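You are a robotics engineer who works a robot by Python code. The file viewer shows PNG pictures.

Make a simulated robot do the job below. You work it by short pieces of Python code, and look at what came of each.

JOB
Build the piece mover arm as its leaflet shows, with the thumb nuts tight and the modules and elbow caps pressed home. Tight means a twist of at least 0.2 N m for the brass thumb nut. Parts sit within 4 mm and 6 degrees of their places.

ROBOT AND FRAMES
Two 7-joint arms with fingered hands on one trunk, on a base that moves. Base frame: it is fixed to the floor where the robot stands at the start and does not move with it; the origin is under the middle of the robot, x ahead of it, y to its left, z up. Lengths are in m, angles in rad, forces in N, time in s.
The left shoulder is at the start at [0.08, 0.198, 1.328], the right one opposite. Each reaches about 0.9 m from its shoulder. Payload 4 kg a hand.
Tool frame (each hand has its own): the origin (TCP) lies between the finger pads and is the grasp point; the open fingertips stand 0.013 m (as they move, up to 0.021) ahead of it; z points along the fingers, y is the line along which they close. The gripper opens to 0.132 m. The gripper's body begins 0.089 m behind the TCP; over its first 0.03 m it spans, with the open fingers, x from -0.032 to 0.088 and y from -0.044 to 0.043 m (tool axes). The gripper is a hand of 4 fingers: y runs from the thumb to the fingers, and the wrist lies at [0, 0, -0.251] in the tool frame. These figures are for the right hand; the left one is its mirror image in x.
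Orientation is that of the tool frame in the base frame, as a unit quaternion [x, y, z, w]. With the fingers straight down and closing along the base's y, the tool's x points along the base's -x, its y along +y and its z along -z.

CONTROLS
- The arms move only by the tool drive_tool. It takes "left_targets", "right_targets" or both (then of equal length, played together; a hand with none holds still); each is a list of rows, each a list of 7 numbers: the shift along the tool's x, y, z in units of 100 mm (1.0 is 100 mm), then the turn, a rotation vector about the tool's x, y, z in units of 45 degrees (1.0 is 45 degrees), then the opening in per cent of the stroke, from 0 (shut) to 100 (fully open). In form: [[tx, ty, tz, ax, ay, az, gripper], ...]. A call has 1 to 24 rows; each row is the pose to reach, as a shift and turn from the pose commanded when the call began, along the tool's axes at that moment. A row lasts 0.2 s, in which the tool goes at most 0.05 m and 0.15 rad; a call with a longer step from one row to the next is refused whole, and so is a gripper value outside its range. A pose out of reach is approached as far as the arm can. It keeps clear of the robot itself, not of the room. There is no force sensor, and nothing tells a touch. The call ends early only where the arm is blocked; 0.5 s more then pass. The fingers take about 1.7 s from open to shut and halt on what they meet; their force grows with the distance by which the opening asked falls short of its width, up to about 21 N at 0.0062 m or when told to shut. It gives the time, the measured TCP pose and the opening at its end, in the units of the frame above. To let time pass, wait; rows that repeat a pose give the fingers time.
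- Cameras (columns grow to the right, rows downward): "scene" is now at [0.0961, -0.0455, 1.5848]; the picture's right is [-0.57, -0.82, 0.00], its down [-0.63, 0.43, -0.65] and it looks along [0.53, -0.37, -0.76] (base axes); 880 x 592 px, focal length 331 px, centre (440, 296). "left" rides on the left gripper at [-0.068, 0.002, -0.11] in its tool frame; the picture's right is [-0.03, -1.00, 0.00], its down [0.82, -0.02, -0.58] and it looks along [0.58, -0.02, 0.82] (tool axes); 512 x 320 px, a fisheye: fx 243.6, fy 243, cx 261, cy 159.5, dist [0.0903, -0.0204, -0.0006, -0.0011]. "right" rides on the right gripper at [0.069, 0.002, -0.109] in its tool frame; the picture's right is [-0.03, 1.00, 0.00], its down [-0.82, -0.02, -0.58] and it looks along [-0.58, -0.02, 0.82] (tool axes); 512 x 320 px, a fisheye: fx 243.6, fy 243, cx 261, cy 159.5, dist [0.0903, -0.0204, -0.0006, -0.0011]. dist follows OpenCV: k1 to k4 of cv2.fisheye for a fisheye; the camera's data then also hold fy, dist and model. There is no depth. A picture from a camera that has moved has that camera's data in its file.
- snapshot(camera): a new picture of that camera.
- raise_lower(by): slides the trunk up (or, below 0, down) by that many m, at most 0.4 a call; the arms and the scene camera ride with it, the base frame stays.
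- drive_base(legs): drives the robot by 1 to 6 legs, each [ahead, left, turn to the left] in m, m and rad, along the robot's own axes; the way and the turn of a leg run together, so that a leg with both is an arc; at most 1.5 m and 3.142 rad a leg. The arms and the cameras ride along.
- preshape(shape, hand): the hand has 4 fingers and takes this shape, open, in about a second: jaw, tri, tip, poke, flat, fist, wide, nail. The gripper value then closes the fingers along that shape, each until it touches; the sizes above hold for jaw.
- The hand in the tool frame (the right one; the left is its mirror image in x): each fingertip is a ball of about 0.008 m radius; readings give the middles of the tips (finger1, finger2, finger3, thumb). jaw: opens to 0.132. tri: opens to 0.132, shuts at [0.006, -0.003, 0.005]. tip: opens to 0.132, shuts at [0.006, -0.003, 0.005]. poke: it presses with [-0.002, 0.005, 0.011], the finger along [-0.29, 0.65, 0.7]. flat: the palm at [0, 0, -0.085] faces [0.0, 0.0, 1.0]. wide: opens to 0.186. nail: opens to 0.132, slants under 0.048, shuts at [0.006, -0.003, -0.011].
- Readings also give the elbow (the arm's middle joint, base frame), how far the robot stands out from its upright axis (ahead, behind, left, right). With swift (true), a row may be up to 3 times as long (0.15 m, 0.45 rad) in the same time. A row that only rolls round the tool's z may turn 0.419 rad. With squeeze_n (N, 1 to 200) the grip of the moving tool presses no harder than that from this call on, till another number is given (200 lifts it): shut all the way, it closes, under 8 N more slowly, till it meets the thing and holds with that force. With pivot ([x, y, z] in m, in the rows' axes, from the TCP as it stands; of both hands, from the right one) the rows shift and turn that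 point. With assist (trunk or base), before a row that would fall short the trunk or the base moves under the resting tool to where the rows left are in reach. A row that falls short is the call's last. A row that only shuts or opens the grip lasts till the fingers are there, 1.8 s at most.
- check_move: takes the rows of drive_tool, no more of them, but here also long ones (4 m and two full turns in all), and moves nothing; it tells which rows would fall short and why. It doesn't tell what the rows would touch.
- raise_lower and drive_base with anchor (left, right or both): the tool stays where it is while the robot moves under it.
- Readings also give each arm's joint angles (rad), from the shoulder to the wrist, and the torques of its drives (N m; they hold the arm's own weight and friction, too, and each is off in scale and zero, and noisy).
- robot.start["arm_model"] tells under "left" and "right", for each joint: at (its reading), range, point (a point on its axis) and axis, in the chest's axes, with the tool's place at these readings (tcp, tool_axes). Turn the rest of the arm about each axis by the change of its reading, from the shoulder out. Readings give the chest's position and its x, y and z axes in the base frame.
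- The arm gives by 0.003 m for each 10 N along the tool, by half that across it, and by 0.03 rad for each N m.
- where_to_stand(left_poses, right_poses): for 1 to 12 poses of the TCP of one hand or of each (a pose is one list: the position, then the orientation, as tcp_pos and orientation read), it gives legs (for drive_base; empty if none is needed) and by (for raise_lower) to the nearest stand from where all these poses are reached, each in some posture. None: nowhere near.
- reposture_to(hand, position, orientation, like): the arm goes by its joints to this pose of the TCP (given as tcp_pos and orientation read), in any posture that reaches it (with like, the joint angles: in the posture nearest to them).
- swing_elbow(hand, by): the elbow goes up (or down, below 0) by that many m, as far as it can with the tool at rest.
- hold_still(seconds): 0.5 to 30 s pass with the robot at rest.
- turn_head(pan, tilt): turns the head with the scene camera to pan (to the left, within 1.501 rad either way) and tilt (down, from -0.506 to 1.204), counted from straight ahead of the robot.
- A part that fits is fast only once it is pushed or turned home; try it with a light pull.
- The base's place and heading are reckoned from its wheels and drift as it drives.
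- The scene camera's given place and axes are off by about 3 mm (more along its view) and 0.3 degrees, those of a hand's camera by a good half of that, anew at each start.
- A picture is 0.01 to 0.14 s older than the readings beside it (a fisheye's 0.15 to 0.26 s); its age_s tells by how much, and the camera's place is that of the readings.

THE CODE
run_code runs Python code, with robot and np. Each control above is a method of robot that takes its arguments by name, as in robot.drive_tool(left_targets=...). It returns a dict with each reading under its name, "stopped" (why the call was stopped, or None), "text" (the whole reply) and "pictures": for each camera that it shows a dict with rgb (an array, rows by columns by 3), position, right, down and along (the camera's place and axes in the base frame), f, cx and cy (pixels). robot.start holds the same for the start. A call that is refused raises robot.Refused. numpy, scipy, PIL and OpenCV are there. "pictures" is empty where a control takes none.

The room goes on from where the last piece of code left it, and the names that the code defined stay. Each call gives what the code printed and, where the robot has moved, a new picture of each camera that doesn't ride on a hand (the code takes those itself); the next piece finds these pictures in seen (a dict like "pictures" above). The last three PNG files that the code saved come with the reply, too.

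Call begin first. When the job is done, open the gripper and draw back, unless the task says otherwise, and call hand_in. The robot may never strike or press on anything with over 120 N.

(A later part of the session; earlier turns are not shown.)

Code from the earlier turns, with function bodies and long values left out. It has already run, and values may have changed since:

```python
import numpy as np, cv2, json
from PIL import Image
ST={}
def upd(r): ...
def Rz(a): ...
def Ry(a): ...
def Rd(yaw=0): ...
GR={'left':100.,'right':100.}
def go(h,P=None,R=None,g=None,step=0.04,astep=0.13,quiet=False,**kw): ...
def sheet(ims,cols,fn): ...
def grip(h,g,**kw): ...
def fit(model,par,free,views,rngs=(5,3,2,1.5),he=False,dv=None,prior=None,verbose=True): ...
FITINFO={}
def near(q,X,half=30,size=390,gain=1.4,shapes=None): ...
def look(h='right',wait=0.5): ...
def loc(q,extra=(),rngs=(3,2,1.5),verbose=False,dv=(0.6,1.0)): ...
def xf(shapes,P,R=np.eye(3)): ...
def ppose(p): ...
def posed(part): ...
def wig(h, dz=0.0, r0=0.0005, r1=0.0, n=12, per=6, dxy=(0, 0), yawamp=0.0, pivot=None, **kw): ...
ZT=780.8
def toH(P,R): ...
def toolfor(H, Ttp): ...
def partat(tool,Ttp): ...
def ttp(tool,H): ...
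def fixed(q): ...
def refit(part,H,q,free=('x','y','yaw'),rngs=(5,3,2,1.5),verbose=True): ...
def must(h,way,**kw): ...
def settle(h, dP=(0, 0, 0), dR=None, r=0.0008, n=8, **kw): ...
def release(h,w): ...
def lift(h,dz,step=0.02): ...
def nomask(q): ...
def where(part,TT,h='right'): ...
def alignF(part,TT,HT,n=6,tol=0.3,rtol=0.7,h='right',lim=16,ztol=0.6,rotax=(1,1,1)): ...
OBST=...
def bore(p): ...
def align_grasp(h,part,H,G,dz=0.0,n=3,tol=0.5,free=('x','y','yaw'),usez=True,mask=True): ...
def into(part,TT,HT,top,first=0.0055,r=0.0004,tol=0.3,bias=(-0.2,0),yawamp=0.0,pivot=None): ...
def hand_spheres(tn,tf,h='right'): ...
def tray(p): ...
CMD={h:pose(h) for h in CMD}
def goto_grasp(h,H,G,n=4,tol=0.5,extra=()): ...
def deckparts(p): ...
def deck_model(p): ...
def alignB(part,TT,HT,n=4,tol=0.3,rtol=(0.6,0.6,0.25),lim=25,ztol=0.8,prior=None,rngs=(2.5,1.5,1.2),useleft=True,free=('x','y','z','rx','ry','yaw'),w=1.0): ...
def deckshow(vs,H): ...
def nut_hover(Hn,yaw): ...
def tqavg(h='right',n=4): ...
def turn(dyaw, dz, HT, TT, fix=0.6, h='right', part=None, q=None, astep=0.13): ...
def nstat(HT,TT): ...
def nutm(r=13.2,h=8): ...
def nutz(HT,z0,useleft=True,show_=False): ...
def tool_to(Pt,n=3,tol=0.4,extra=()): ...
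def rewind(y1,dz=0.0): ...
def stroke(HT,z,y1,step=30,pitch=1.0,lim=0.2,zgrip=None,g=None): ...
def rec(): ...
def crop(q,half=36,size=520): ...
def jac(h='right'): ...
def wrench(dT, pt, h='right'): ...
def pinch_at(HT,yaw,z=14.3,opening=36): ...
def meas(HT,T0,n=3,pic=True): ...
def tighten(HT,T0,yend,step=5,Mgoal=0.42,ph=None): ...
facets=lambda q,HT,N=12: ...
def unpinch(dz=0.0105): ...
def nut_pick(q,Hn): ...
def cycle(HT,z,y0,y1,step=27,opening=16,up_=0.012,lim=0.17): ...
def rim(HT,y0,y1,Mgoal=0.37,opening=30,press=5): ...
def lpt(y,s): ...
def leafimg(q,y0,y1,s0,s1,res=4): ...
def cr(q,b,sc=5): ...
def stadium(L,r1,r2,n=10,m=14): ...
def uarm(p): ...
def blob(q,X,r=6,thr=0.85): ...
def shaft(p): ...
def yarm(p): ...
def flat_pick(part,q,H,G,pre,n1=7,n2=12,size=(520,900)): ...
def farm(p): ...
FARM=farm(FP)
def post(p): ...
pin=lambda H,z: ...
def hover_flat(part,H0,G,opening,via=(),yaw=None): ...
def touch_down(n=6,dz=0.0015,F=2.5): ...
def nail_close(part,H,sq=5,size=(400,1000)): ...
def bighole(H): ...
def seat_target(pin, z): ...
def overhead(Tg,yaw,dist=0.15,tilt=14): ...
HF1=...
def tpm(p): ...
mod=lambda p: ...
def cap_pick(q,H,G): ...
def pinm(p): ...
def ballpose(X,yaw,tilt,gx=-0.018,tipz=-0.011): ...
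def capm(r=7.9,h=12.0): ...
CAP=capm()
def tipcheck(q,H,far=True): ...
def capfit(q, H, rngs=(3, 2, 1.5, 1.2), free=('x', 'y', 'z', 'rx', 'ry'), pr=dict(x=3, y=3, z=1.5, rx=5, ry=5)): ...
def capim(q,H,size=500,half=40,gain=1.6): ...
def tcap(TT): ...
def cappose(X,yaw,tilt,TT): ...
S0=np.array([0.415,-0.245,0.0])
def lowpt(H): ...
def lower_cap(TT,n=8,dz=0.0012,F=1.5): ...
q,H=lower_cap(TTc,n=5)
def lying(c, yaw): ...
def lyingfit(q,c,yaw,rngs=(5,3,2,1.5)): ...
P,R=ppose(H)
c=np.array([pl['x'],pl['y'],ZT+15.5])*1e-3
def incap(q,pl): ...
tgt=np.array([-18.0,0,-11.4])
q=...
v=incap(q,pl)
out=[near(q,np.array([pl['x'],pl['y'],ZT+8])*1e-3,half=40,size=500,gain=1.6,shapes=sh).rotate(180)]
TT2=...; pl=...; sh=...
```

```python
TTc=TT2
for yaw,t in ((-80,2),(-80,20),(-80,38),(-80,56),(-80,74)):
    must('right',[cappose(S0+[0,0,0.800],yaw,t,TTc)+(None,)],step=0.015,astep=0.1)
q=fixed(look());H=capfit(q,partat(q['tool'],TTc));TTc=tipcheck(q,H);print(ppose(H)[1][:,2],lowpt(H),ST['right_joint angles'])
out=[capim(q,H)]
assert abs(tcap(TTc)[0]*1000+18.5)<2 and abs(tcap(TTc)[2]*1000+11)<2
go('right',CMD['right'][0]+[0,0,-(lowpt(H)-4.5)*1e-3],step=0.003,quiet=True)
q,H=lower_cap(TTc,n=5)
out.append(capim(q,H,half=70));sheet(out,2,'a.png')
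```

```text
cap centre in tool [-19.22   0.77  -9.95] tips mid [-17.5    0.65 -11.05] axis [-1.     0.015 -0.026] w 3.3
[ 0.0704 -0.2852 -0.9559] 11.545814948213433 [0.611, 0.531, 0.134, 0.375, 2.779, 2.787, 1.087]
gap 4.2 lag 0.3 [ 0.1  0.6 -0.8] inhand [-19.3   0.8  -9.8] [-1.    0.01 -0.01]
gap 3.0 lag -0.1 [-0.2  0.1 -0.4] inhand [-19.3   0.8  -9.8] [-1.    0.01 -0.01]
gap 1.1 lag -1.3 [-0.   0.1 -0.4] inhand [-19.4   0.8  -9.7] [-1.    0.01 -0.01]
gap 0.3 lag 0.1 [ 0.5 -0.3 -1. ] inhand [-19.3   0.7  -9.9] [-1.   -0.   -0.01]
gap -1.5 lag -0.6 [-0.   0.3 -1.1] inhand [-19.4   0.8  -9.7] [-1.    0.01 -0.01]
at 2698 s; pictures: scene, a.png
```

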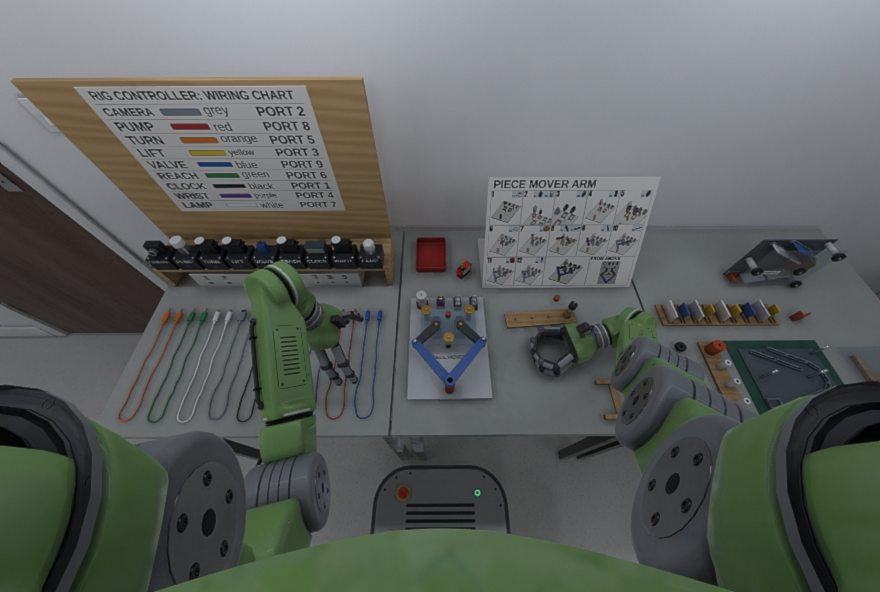

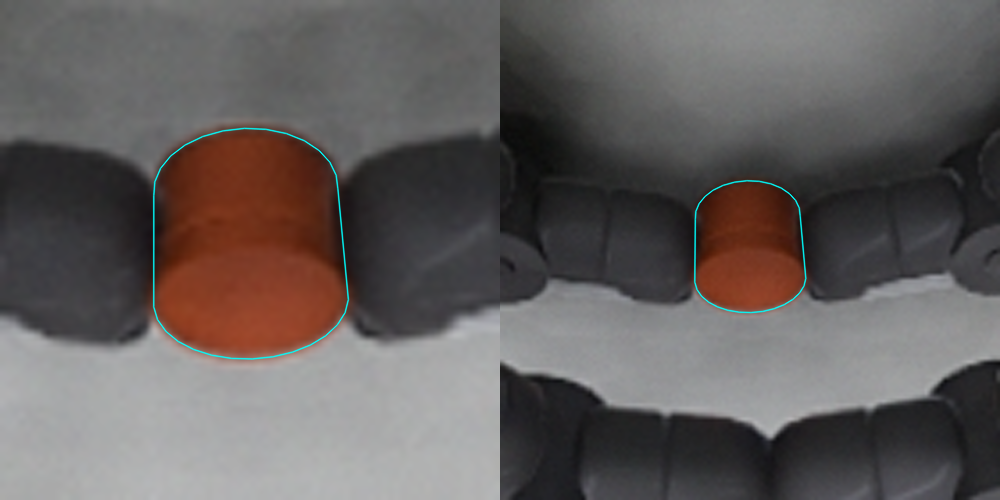

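```python
P,R=ppose(H);c=P+R[:,2]*0.006
release('right',26)
q=fixed(look('right',1));Hc=dict(x=c[0]*1000,y=c[1]*1000,z=ZT,rx=0,ry=0,yaw=0);Hc=refit(CAP,Hc,nomask(q),free=('x','y'));out=[capim(q,Hc,half=60)]
go('right',CMD['right'][0]+[0,0,0.02],step=0.006,quiet=True)
cc=np.array([Hc['x'],Hc['y'],ZT+35])*1e-3
for t in (55,30,5):
    must('right',[ballpose(cc,-80,t)+(None,)],step=0.02,astep=0.12)
q=fixed(look());Hc=refit(CAP,Hc,nomask(q),free=('x','y'));out.append(capim(q,Hc,half=40));sheet(out,2,'a.png')
```

```text
n [22] mad 0.74 x=416.58(0.20) y=-241.62(0.22)
n [40] mad 0.42 x=417.43(0.15) y=-246.92(0.19)
at 2706 s; pictures: scene, a.png
```

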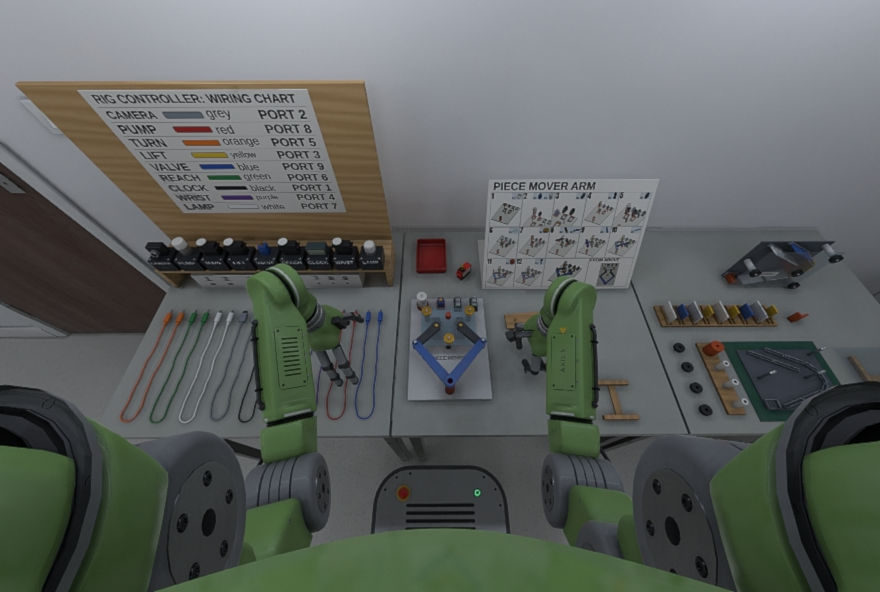

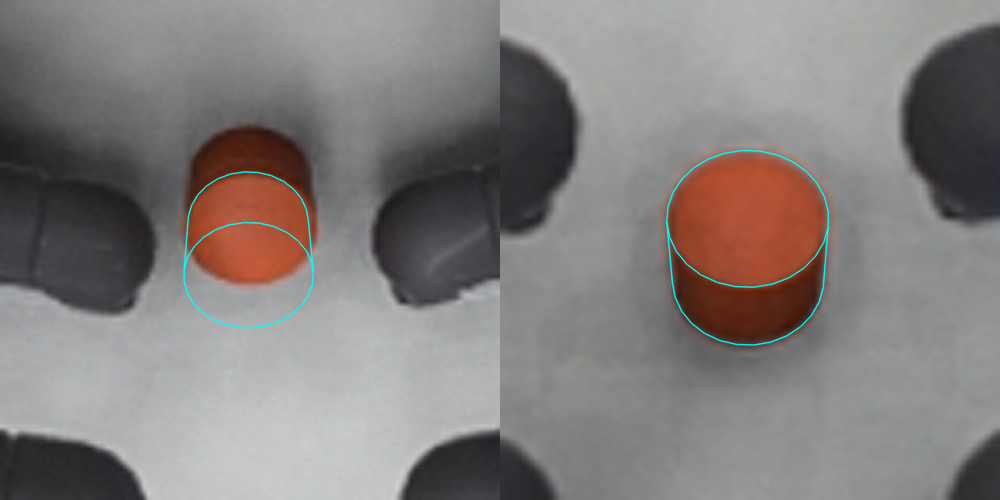

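```python
def capcentre(q,H,tgt,n=4,tol=0.55):
    # bring the cap's centre to tgt (tool mm)
    for i in range(n+1):
        TT=ttp(q['tool'],H);v=tcap(TT)*1000;e=v-tgt;print('  cap in tool',v.round(2),np.round([H['x'],H['y']],2))
        if np.abs(e).max()<tol or i==n: break
        assert np.abs(e).max()<25
        d=q['tool'][1]@e*1e-3
        if np.abs(e).max()>4: go('right',CMD['right'][0]+d*[1,1,0.85],step=0.004,quiet=True)
        else: settle('right',d*0.8,r=0.0005)
        q=fixed(look());H=refit(CAP,H,nomask(q),free=('x','y'),rngs=(3,2,1.5),verbose=False)
    return q,H,e
def capgrab(q,H,sq=4):
    out=[capim(q,H)]
    grip('right',0,squeeze_n=sq);print(ST['right_grip_width'])
    q1=fixed(look());H1=refit(CAP,H,nomask(q1),free=('x','y'));TT=tipcheck(q1,H1)
    lift('right',0.005,step=0.003)
    for w in (0.5,3):
        q2=fixed(look('right',w));H2=capfit(q2,partat(q2['tool'],TT),pr=dict(x=3,y=3,z=0.5,rx=3,ry=3));TT2=tipcheck(q2,H2);out.append(capim(q2,H2))
    sheet(out,3,'a.png');return TT,TT2
cc=np.array([Hc['x'],Hc['y'],ZT+28])*1e-3
for y in (-50,-20,0):
    must('right',[ballpose(cc,y,5)+(None,)],step=0.02,astep=0.12)
q=fixed(look());Hc=refit(CAP,Hc,nomask(q),free=('x','y'))
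q,Hc,e=capcentre(q,Hc,np.array([-18.2,0,-9.8]),n=5)
if np.abs(e).max()<0.9: TTa,TTb=capgrab(q,Hc)
print({k:[round(float(s['V'][:,2].max()*1000),1) for s in (o if isinstance(o,list) else [o])] for k,o in OBST.items() if k in('peg1','peg2','nutR','nutF','nutL','fore1','fore2','armP','armY','pump','valve')})
```

```text
n [40] mad 0.27 x=417.24(0.17) y=-247.85(0.11)
  cap in tool [-19.88  -1.21  12.34] [ 417.24 -247.85]
  cap in tool [-18.07  -0.17  -7.08] [ 417.32 -247.61]
  cap in tool [-18.48  -0.5   -8.81] [ 417.9  -246.62]
  cap in tool [-17.87  -0.4   -9.12] [ 417.83 -246.62]
  cap in tool [-17.93   0.03  -9.44] [ 418.3  -247.18]
0.0038
n [34] mad 0.19 x=418.31(0.14) y=-246.52(0.13)
cap centre in tool [-18.76   0.31  -9.58] tips mid [-18.    -0.2  -11.15] axis [ 0.088  0.006 -0.996] w 3.6
cap centre in tool [-18.8    0.25  -9.49] tips mid [-18.    -0.2  -11.15] axis [ 0.092  0.011 -0.996] w 3.6
cap centre in tool [-18.83   0.27  -9.48] tips mid [-18.    -0.2  -11.15] axis [ 0.09   0.002 -0.996] w 3.6
{'pump': [839.9, 819.5], 'valve': [819.5, 824.5, 831.5], 'armY': [843.6, 864.1, 850.4], 'peg1': [805.0], 'peg2': [805.0], 'armP': [843.6, 855.9], 'nutR': [841.1], 'nutF': [841.1], 'nutL': [841.1], 'fore1': [852.2], 'fore2': [860.6]}
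at 2727 s; pictures: scene, a.png
```

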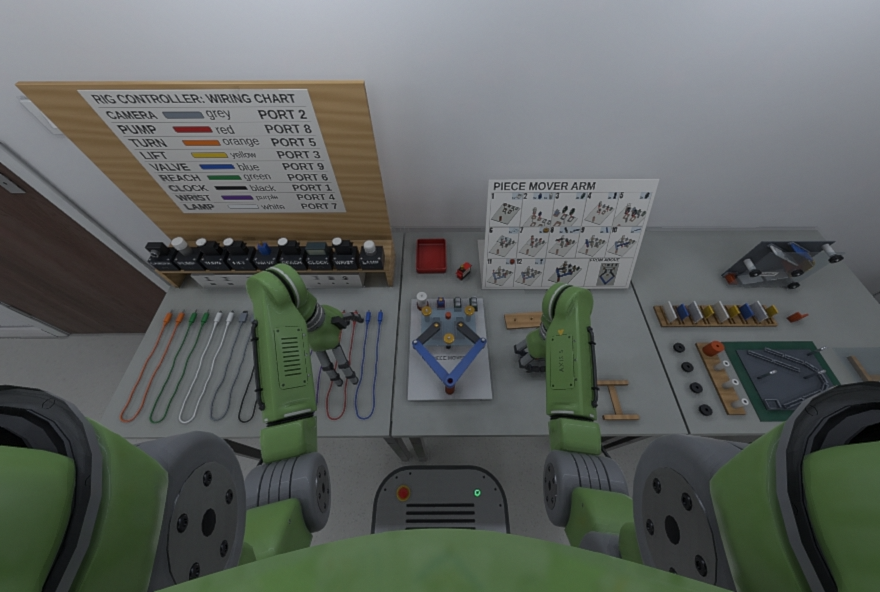

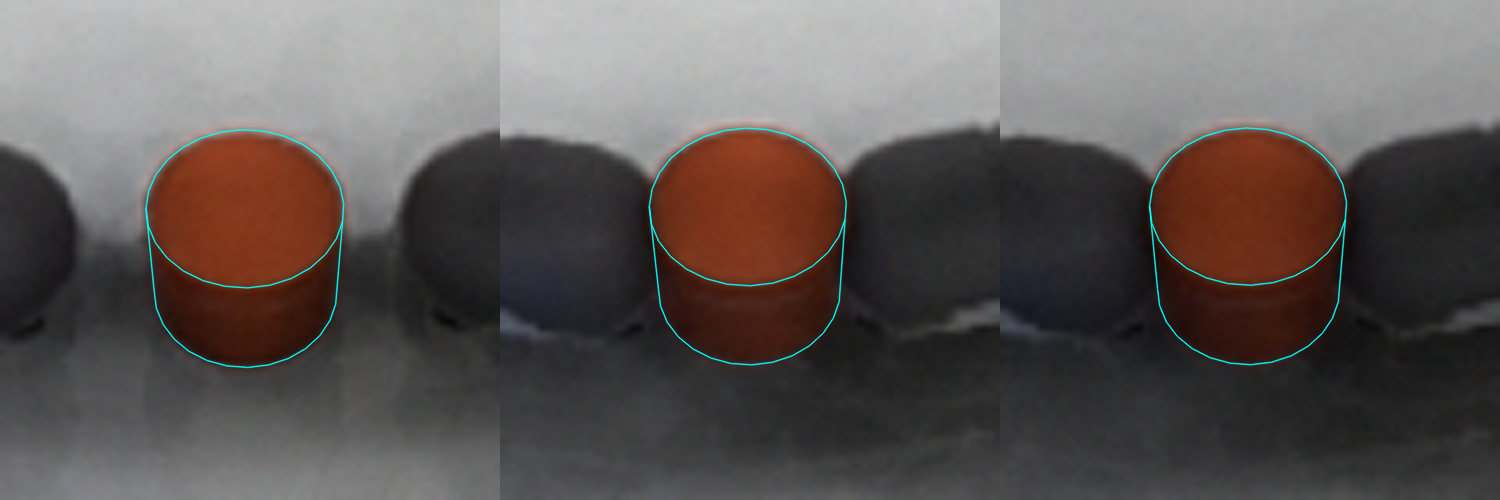

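```python
TTc=TTa
PINL=dict(x=428.4,y=53.2,z0=850.4,z1=856.5);PINR=dict(x=428.85,y=-106.4,z0=858.7,z1=865.5)
HT=dict(x=PINL['x'],y=PINL['y'],z=PINL['z1']+20,rx=0,ry=0,yaw=0)
R=CMD['right'][1]
must('right',[(np.r_[CMD['right'][0][:2],0.83],R,None),(np.r_[CMD['right'][0][:2],0.892],R,None)],step=0.015)
q=fixed(look());H=capfit(q,partat(q['tool'],TTc),pr=dict(x=3,y=3,z=0.5,rx=3,ry=3));T2=tipcheck(q,H)
assert np.linalg.norm(tcap(T2)-tcap(TTc))<0.001
Pt,Rt=toolfor(HT,TTc)
must('right',[(np.r_[Pt[:2],0.892],Rt,None)],step=0.018)
must('right',[(Pt,Rt,None)],step=0.008)
q,H=where(CAP,TTc);H=capfit(q,H,pr=dict(x=3,y=3,z=0.3,rx=3,ry=3));T2=tipcheck(q,H);print(H,q['n'],q['mad'])
ql=loc(look('left',0),posed(CAP)(H));print(ql['n'],ql['mad'])
sh=posed(CAP)(H)+pinm(PINL)+posed(FARM)(HF1)
X=np.array([PINL['x'],PINL['y'],862])*1e-3
sheet([near(q,X,half=50,size=750,shapes=sh).rotate(180),near(ql,X,half=35,size=750,shapes=sh).rotate(180)],2,'a.png')
sheet([near(q,X,half=50,size=750).rotate(180),near(ql,X,half=35,size=750).rotate(180)],2,'b.png')
```

```text
cap centre in tool [-18.99   0.18  -9.52] tips mid [-18.    -0.2  -11.15] axis [ 0.092  0.01  -0.996] w 3.6
cap centre in tool [-18.89   0.17  -9.52] tips mid [-18.    -0.2  -11.15] axis [ 0.104  0.014 -0.994] w 3.6
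{'x': np.float64(429.2158391126473), 'y': np.float64(53.08073330664881), 'z': np.float64(879.9066993404736), 'rx': np.float64(-0.3203728418201784), 'ry': np.float64(-0.8545235741688396), 'yaw': np.float64(0.07879480524471498)} 62 0.2640464923483678
117 0.3282139678851346
at 2736 s; pictures: scene, a.png, b.png
```

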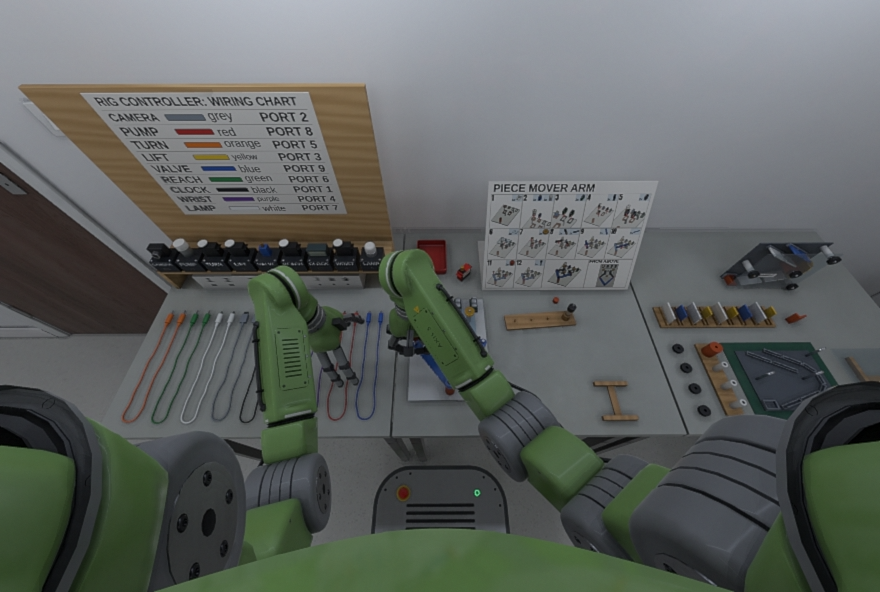

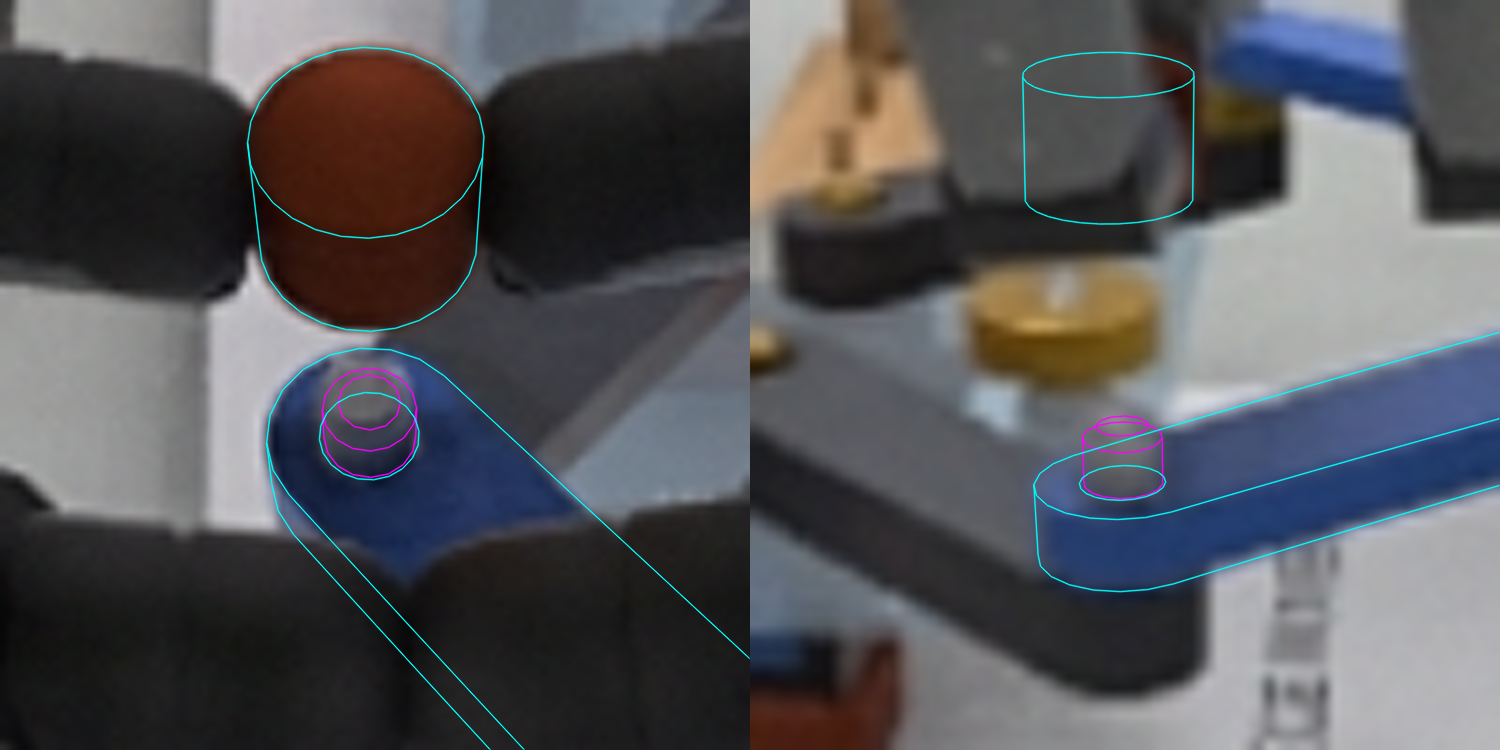

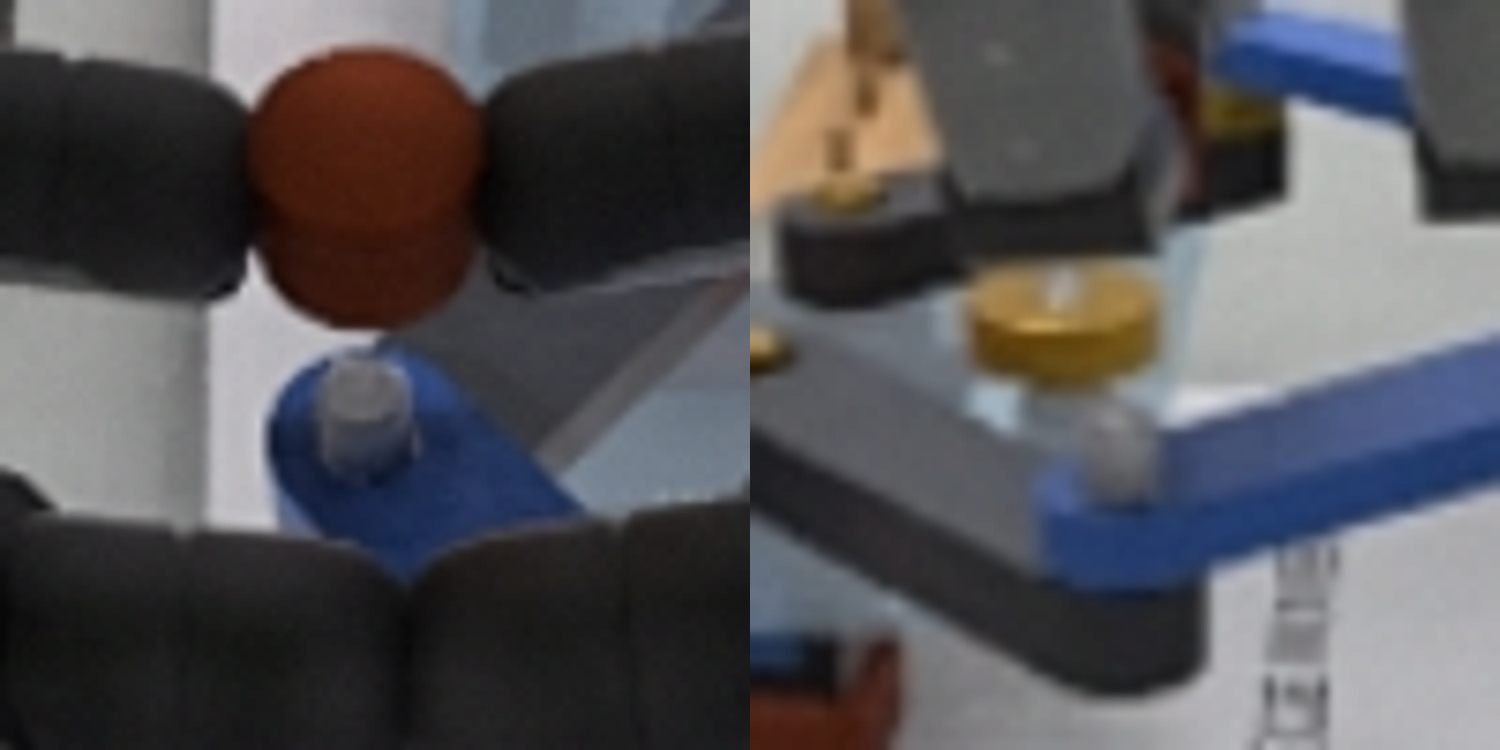

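```python
PINL=dict(x=428.5,y=53.5,z0=850.4,z1=858.5)
sh=pinm(PINL)
sheet([near(q,np.array([PINL['x'],PINL['y'],855])*1e-3,half=20,size=600,shapes=sh).rotate(180),near(ql,np.array([PINL['x'],PINL['y'],855])*1e-3,half=15,size=600,shapes=sh).rotate(180)],2,'b.png')
HT=dict(x=PINL['x'],y=PINL['y'],z=862.0,rx=0,ry=0,yaw=0)
go('right',CMD['right'][0]+[-0.0004,0.0002,-0.0155],step=0.005,quiet=True)
q,H=alignF(CAP,TTc,HT,n=5,tol=0.3,rotax=(1,1,0),rtol=1.2)
H=capfit(q,H,pr=dict(x=3,y=3,z=0.3,rx=3,ry=3));T2=tipcheck(q,H);print(H)
ql=loc(look('left',0),posed(CAP)(H))
sh=posed(CAP)(H)+pinm(PINL)+posed(FARM)(HF1)
X=np.array([PINL['x'],PINL['y'],860])*1e-3
sheet([near(q,X,half=50,size=750,shapes=sh).rotate(180),near(ql,X,half=35,size=750,shapes=sh).rotate(180)],2,'a.png')
```

```text
e [ 0.07 -0.17 -1.86] rot [-0.11 -0.07 -0.  ] n 58 mad 0.17
  e [ 0.12 -0.9  -0.13] rot [-0.14 -0.02 -0.  ] n 57 mad 0.28
  e [-0.03  0.99 -0.67] rot [-0.1  -0.04 -0.  ] n 57 mad 0.16
  e [-0.4  -0.48 -0.5 ] rot [-0.13 -0.06 -0.  ] n 56 mad 0.16
  e [ 0.65 -0.93  0.58] rot [-0.13 -0.07 -0.  ] n 56 mad 0.28
  e [ 0.1  -0.4   0.04] rot [-0.13 -0.07 -0.  ] n 56 mad 0.23
cap centre in tool [-18.87   0.21  -9.56] tips mid [-18.    -0.2  -11.15] axis [ 0.092  0.011 -0.996] w 3.6
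{'x': np.float64(428.5349951017903), 'y': np.float64(53.77486466958382), 'z': np.float64(861.9249998329028), 'rx': np.float64(-0.11602963804851674), 'ry': np.float64(-0.1572567532990638), 'yaw': np.float64(0.0848618563967958)}
at 2750 s; pictures: scene, b.png, a.png
```

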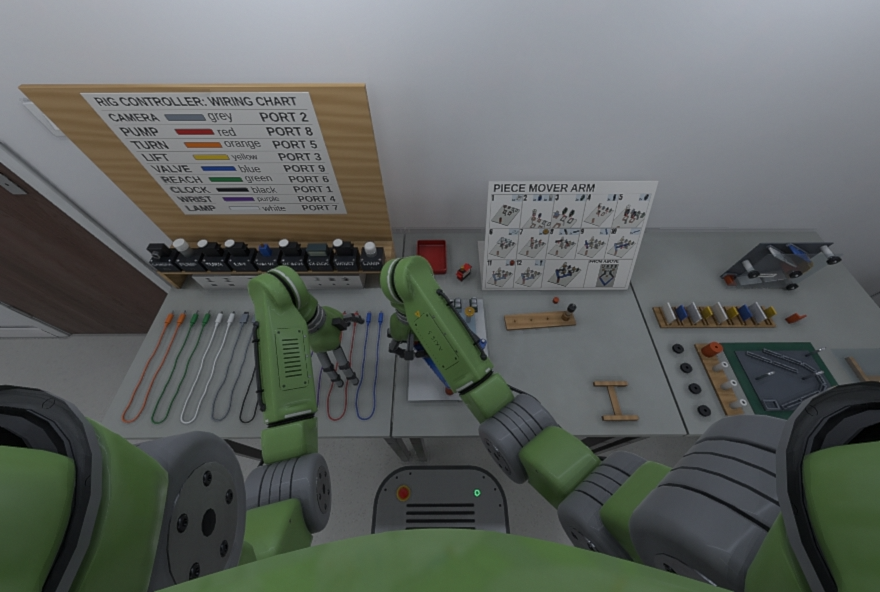

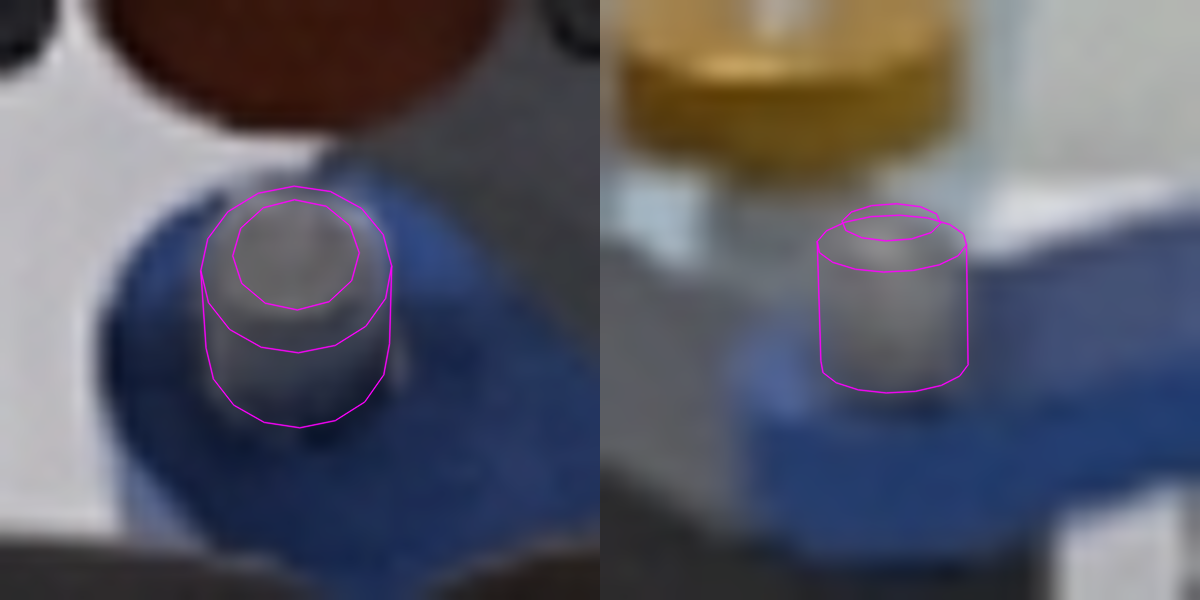

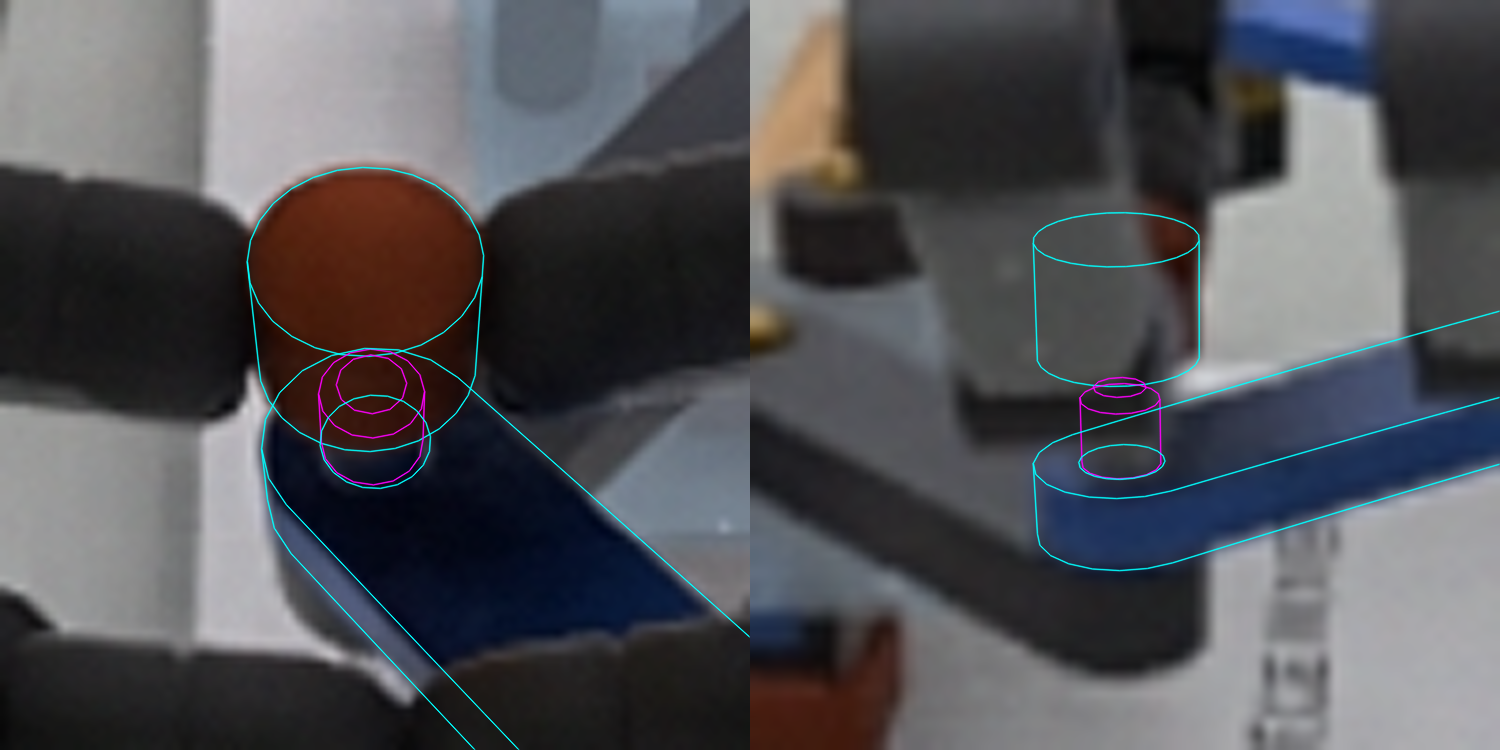

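```python
def capdown(TT,PIN,n=8,dz=0.0015,F=2.5,T0=None,r=0.0004,zend=None):
    if T0 is None: T0=tqavg('right',2)
    for k in range(n):
        wig('right',dz=-dz,r0=r,r1=0.0001,n=6,per=5)
        q,H=where(CAP,TT);H=capfit(q,H,pr=dict(x=3,y=3,z=0.6,rx=4,ry=4));T2=ttp(q['tool'],H);w=wrench(tqavg('right',1)-T0,np.zeros(3))[:3]
        print('cap',np.round([H['x']-PIN['x'],H['y']-PIN['y'],H['z']-PIN['z0'],H['rx'],H['ry']],1),'lag',np.round((q['tool'][0]-CMD['right'][0])*1000,1),'F',np.round(w,1),'inhand',(tcap(T2)*1000).round(1))
        if w[2]<-F or max(abs(H['rx']),abs(H['ry']))>6 or H['z']-PIN['z0']<(zend or 0.3): break
    return q,H,T0
q,H,T0=capdown(TTc,PINL,n=7)
ql=loc(look('left',0),posed(CAP)(H))
sh=posed(CAP)(H)+pinm(PINL)+posed(FARM)(HF1)
X=np.array([PINL['x'],PINL['y'],857])*1e-3
sheet([near(q,X,half=50,size=750,shapes=sh,gain=1.8).rotate(180),near(ql,X,half=35,size=750,shapes=sh).rotate(180)],2,'a.png')
```

```text
cap [-0.3 -0.1  9.6  0.1  0.2] lag [-0.2  1.1  2.9] F [ 0.5  0.3 -0. ] inhand [-18.9   0.3  -9.5]
cap [-0.3 -0.4  9.   0.3  0. ] lag [-0.2  0.8  3.7] F [0.1 0.1 0.1] inhand [-18.9   0.3  -9.5]
cap [ 0.5 -0.4  6.6  0.2  0.1] lag [0.6 0.8 2.9] F [-0.2 -0.2  0.4] inhand [-18.9   0.2  -9.5]
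cap [ 0.4 -0.6  5.8  0.7 -0. ] lag [0.3 0.3 3.5] F [-0.1 -0.6  0. ] inhand [-19.    0.4  -9.6]
cap [-0.  -1.1  4.3  0.3  0.1] lag [ 0.1 -0.   3.5] F [-0.3 -0.5  0.3] inhand [-18.9   0.3  -9.6]
cap [ 0.4 -0.6  3.   0.3  0.8] lag [0.7 0.5 3.7] F [ 0.4 -0.  -0.5] inhand [-18.7   0.3  -9.6]
cap [ 0.5 -0.7  0.7 -0.2  0.5] lag [0.6 0.5 3. ] F [ 0.6  0.5 -0.6] inhand [-18.9   0.3  -9.6]
at 2768 s; pictures: scene, a.png
```

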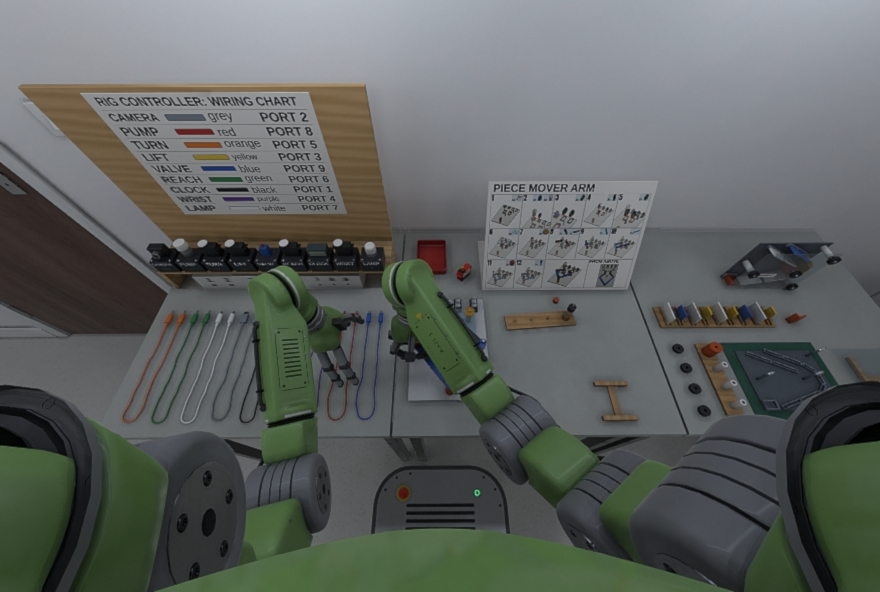

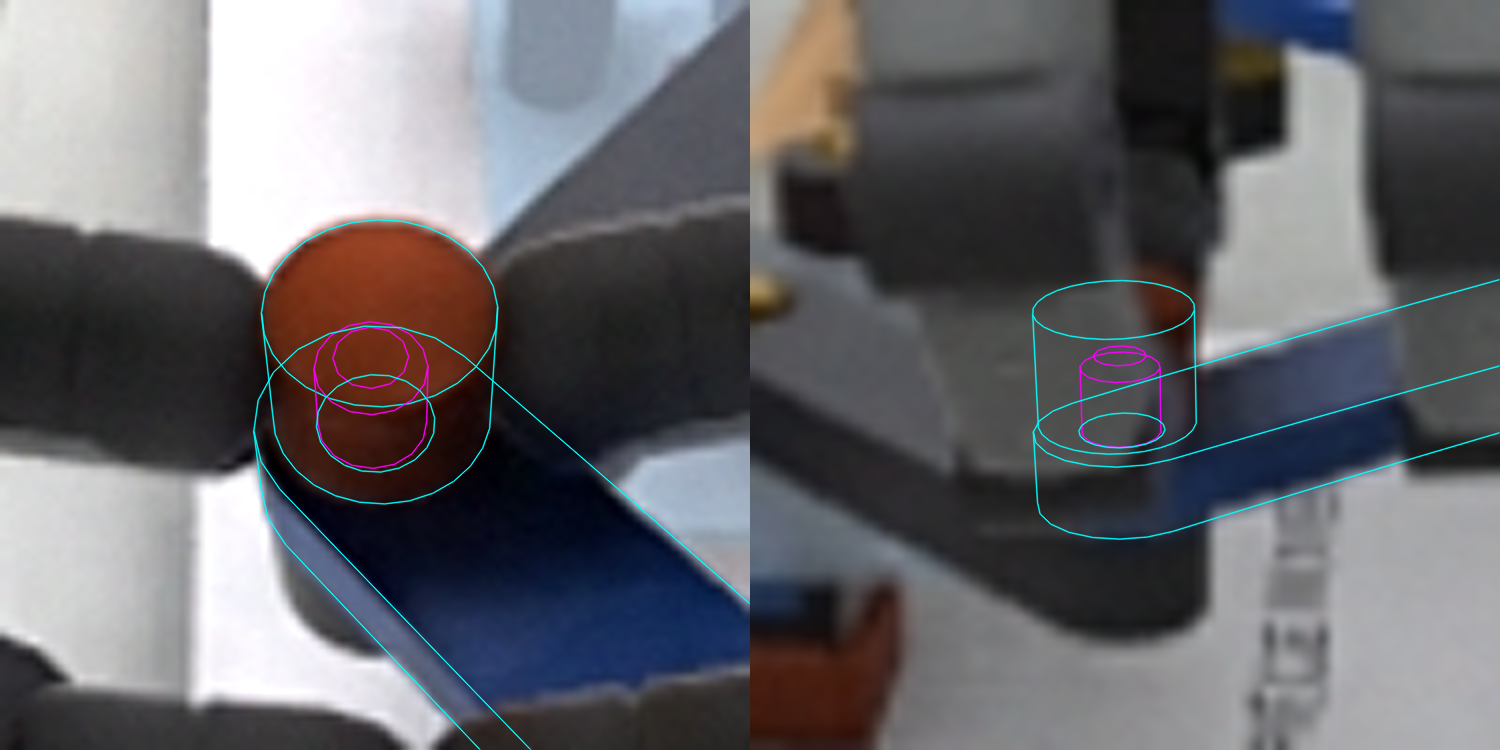

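```python
q,H,T0=capdown(TTc,PINL,n=3,dz=0.001,F=2.0,T0=T0,zend=-1.5,r=0.0002)
release('right',30)
q=loc(look(),posed(CAP)(H));H1=capfit(q,H,pr=dict(x=3,y=3,z=0.6,rx=4,ry=4));print(H1)
lift('right',0.022,step=0.006)
q2=loc(look(),posed(CAP)(H));ql=loc(look('left',0),posed(CAP)(H))
HCL=capfit([q2,ql],H1,pr=dict(x=3,y=3,z=3,rx=3,ry=3));print(HCL,[len(a) for a in FITINFO['rs']])
sh=posed(CAP)(HCL)+posed(FARM)(HF1)
X=np.array([PINL['x'],PINL['y'],855])*1e-3
sheet([near(q2,X,half=40,size=750,shapes=sh,gain=1.8).rotate(180),near(ql,X,half=25,size=750,shapes=sh).rotate(180)],2,'a.png')
sheet([near(q2,X,half=40,size=750,gain=1.8).rotate(180),near(ql,X,half=25,size=750).rotate(180)],2,'b.png')
```

```text
cap [-0.  -0.4 -0.3  0.4  0.2] lag [0.1 0.7 2.9] F [ 0.  -0.3 -0.2] inhand [-18.9   0.3  -9.5]
cap [ 0.1 -0.2 -0.6  0.   0.4] lag [0.1 0.9 3.6] F [-0.7 -0.4 -1.3] inhand [-19.1   0.3  -9.5]
cap [-0.  -0.3 -0.5 -0.2  0.7] lag [-0.1  0.8  4.6] F [ 0.2  0.1 -3.4] inhand [-19.1   0.4  -9.7]
{'x': np.float64(428.35525363362206), 'y': np.float64(53.361699993136206), 'z': np.float64(849.8614999177988), 'rx': np.float64(0.2027356808450254), 'ry': np.float64(1.251405767838946), 'yaw': np.float64(0.014438253620901193)}
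{'x': np.float64(428.1063902391511), 'y': np.float64(53.35566342263266), 'z': np.float64(850.0410377949095), 'rx': np.float64(0.3636409007333624), 'ry': np.float64(2.0169581712410345), 'yaw': np.float64(0.010925100651944335)} [42, 31]
at 2780 s; pictures: scene, a.png, b.png
```

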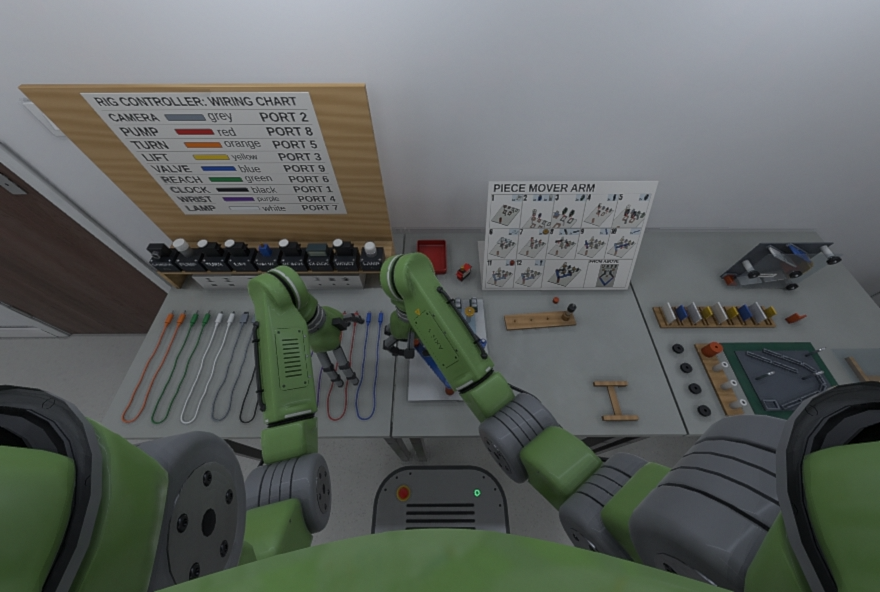

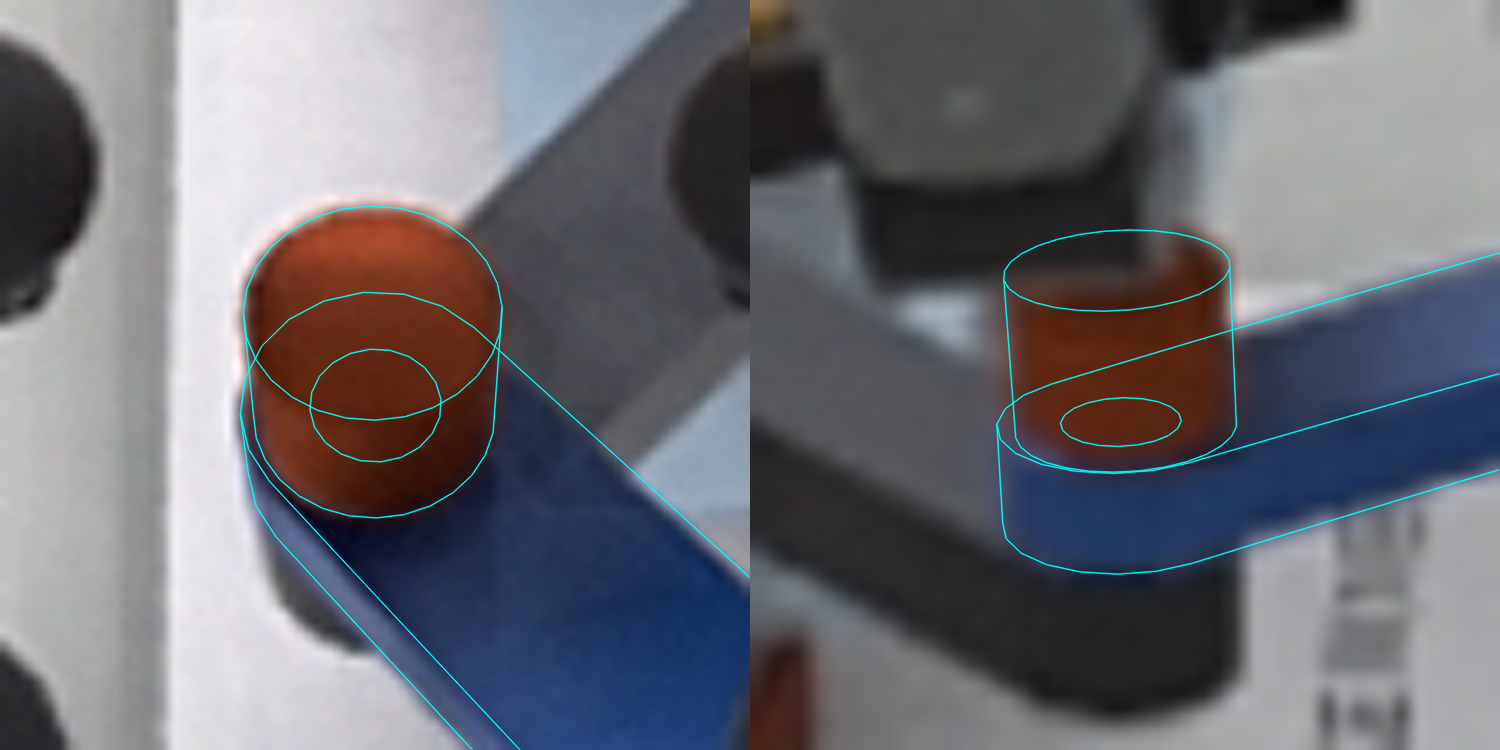

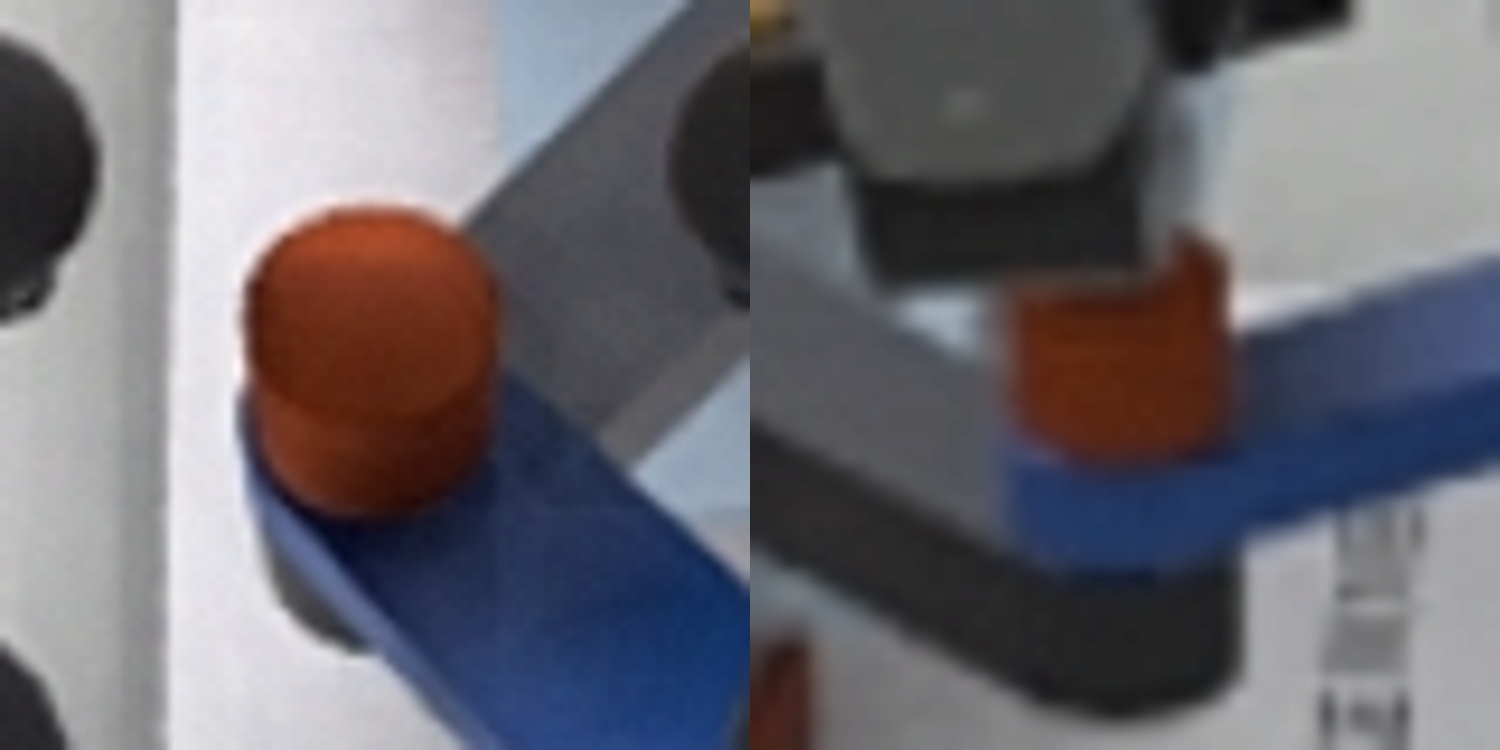

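```python
must('right',[(np.array([0.42,0.03,0.92]),Rd(0),None)],step=0.02)
upd(robot.preshape(shape='poke',hand='right'));GR['right']=100
print(np.round(np.array(ST['right_fingertips'])*1000,1),ST['right_grip_width'])
def avgl(h='left',n=4):
    qs=[look(h,0.5 if i else 0.5) for i in range(n)];q=qs[-1];q['rgb']=np.mean([a['rgb'].astype(float) for a in qs],0).round().astype(np.uint8);q.pop('_F',None);return q
qL0=loc(avgl(),posed(CAP)(HCL));q=loc(look(),posed(CAP)(HCL))
HCL=capfit([q,qL0],HCL,pr=dict(x=3,y=3,z=3,rx=1.5,ry=1.5));print(HCL,[len(a) for a in FITINFO['rs']])
Image.fromarray(np.clip(q['rgb']*1.3,0,255).astype(np.uint8)).resize((1024,640),Image.BICUBIC).rotate(180).save('a.png')
X=np.array([PINL['x'],PINL['y'],853])*1e-3
sheet([near(qL0,X,half=25,size=750,shapes=posed(CAP)(HCL)+posed(FARM)(HF1)).rotate(180),near(qL0,X,half=25,size=750).rotate(180)],2,'b.png')
```

```text
[[ 18.3   8.9 -29.1]
 [-17.8   8.5 -32. ]
 [-17.6  -9.9 -29.6]
 [  1.    4.9   4.6]] 0.0002
{'x': np.float64(428.12187633626337), 'y': np.float64(53.4255780041492), 'z': np.float64(850.6381249261038), 'rx': np.float64(0.2435986642744471), 'ry': np.float64(1.8506581290027821), 'yaw': np.float64(0.015150058829927997)} [36, 40]
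at 2785 s; pictures: scene, a.png, b.png
```

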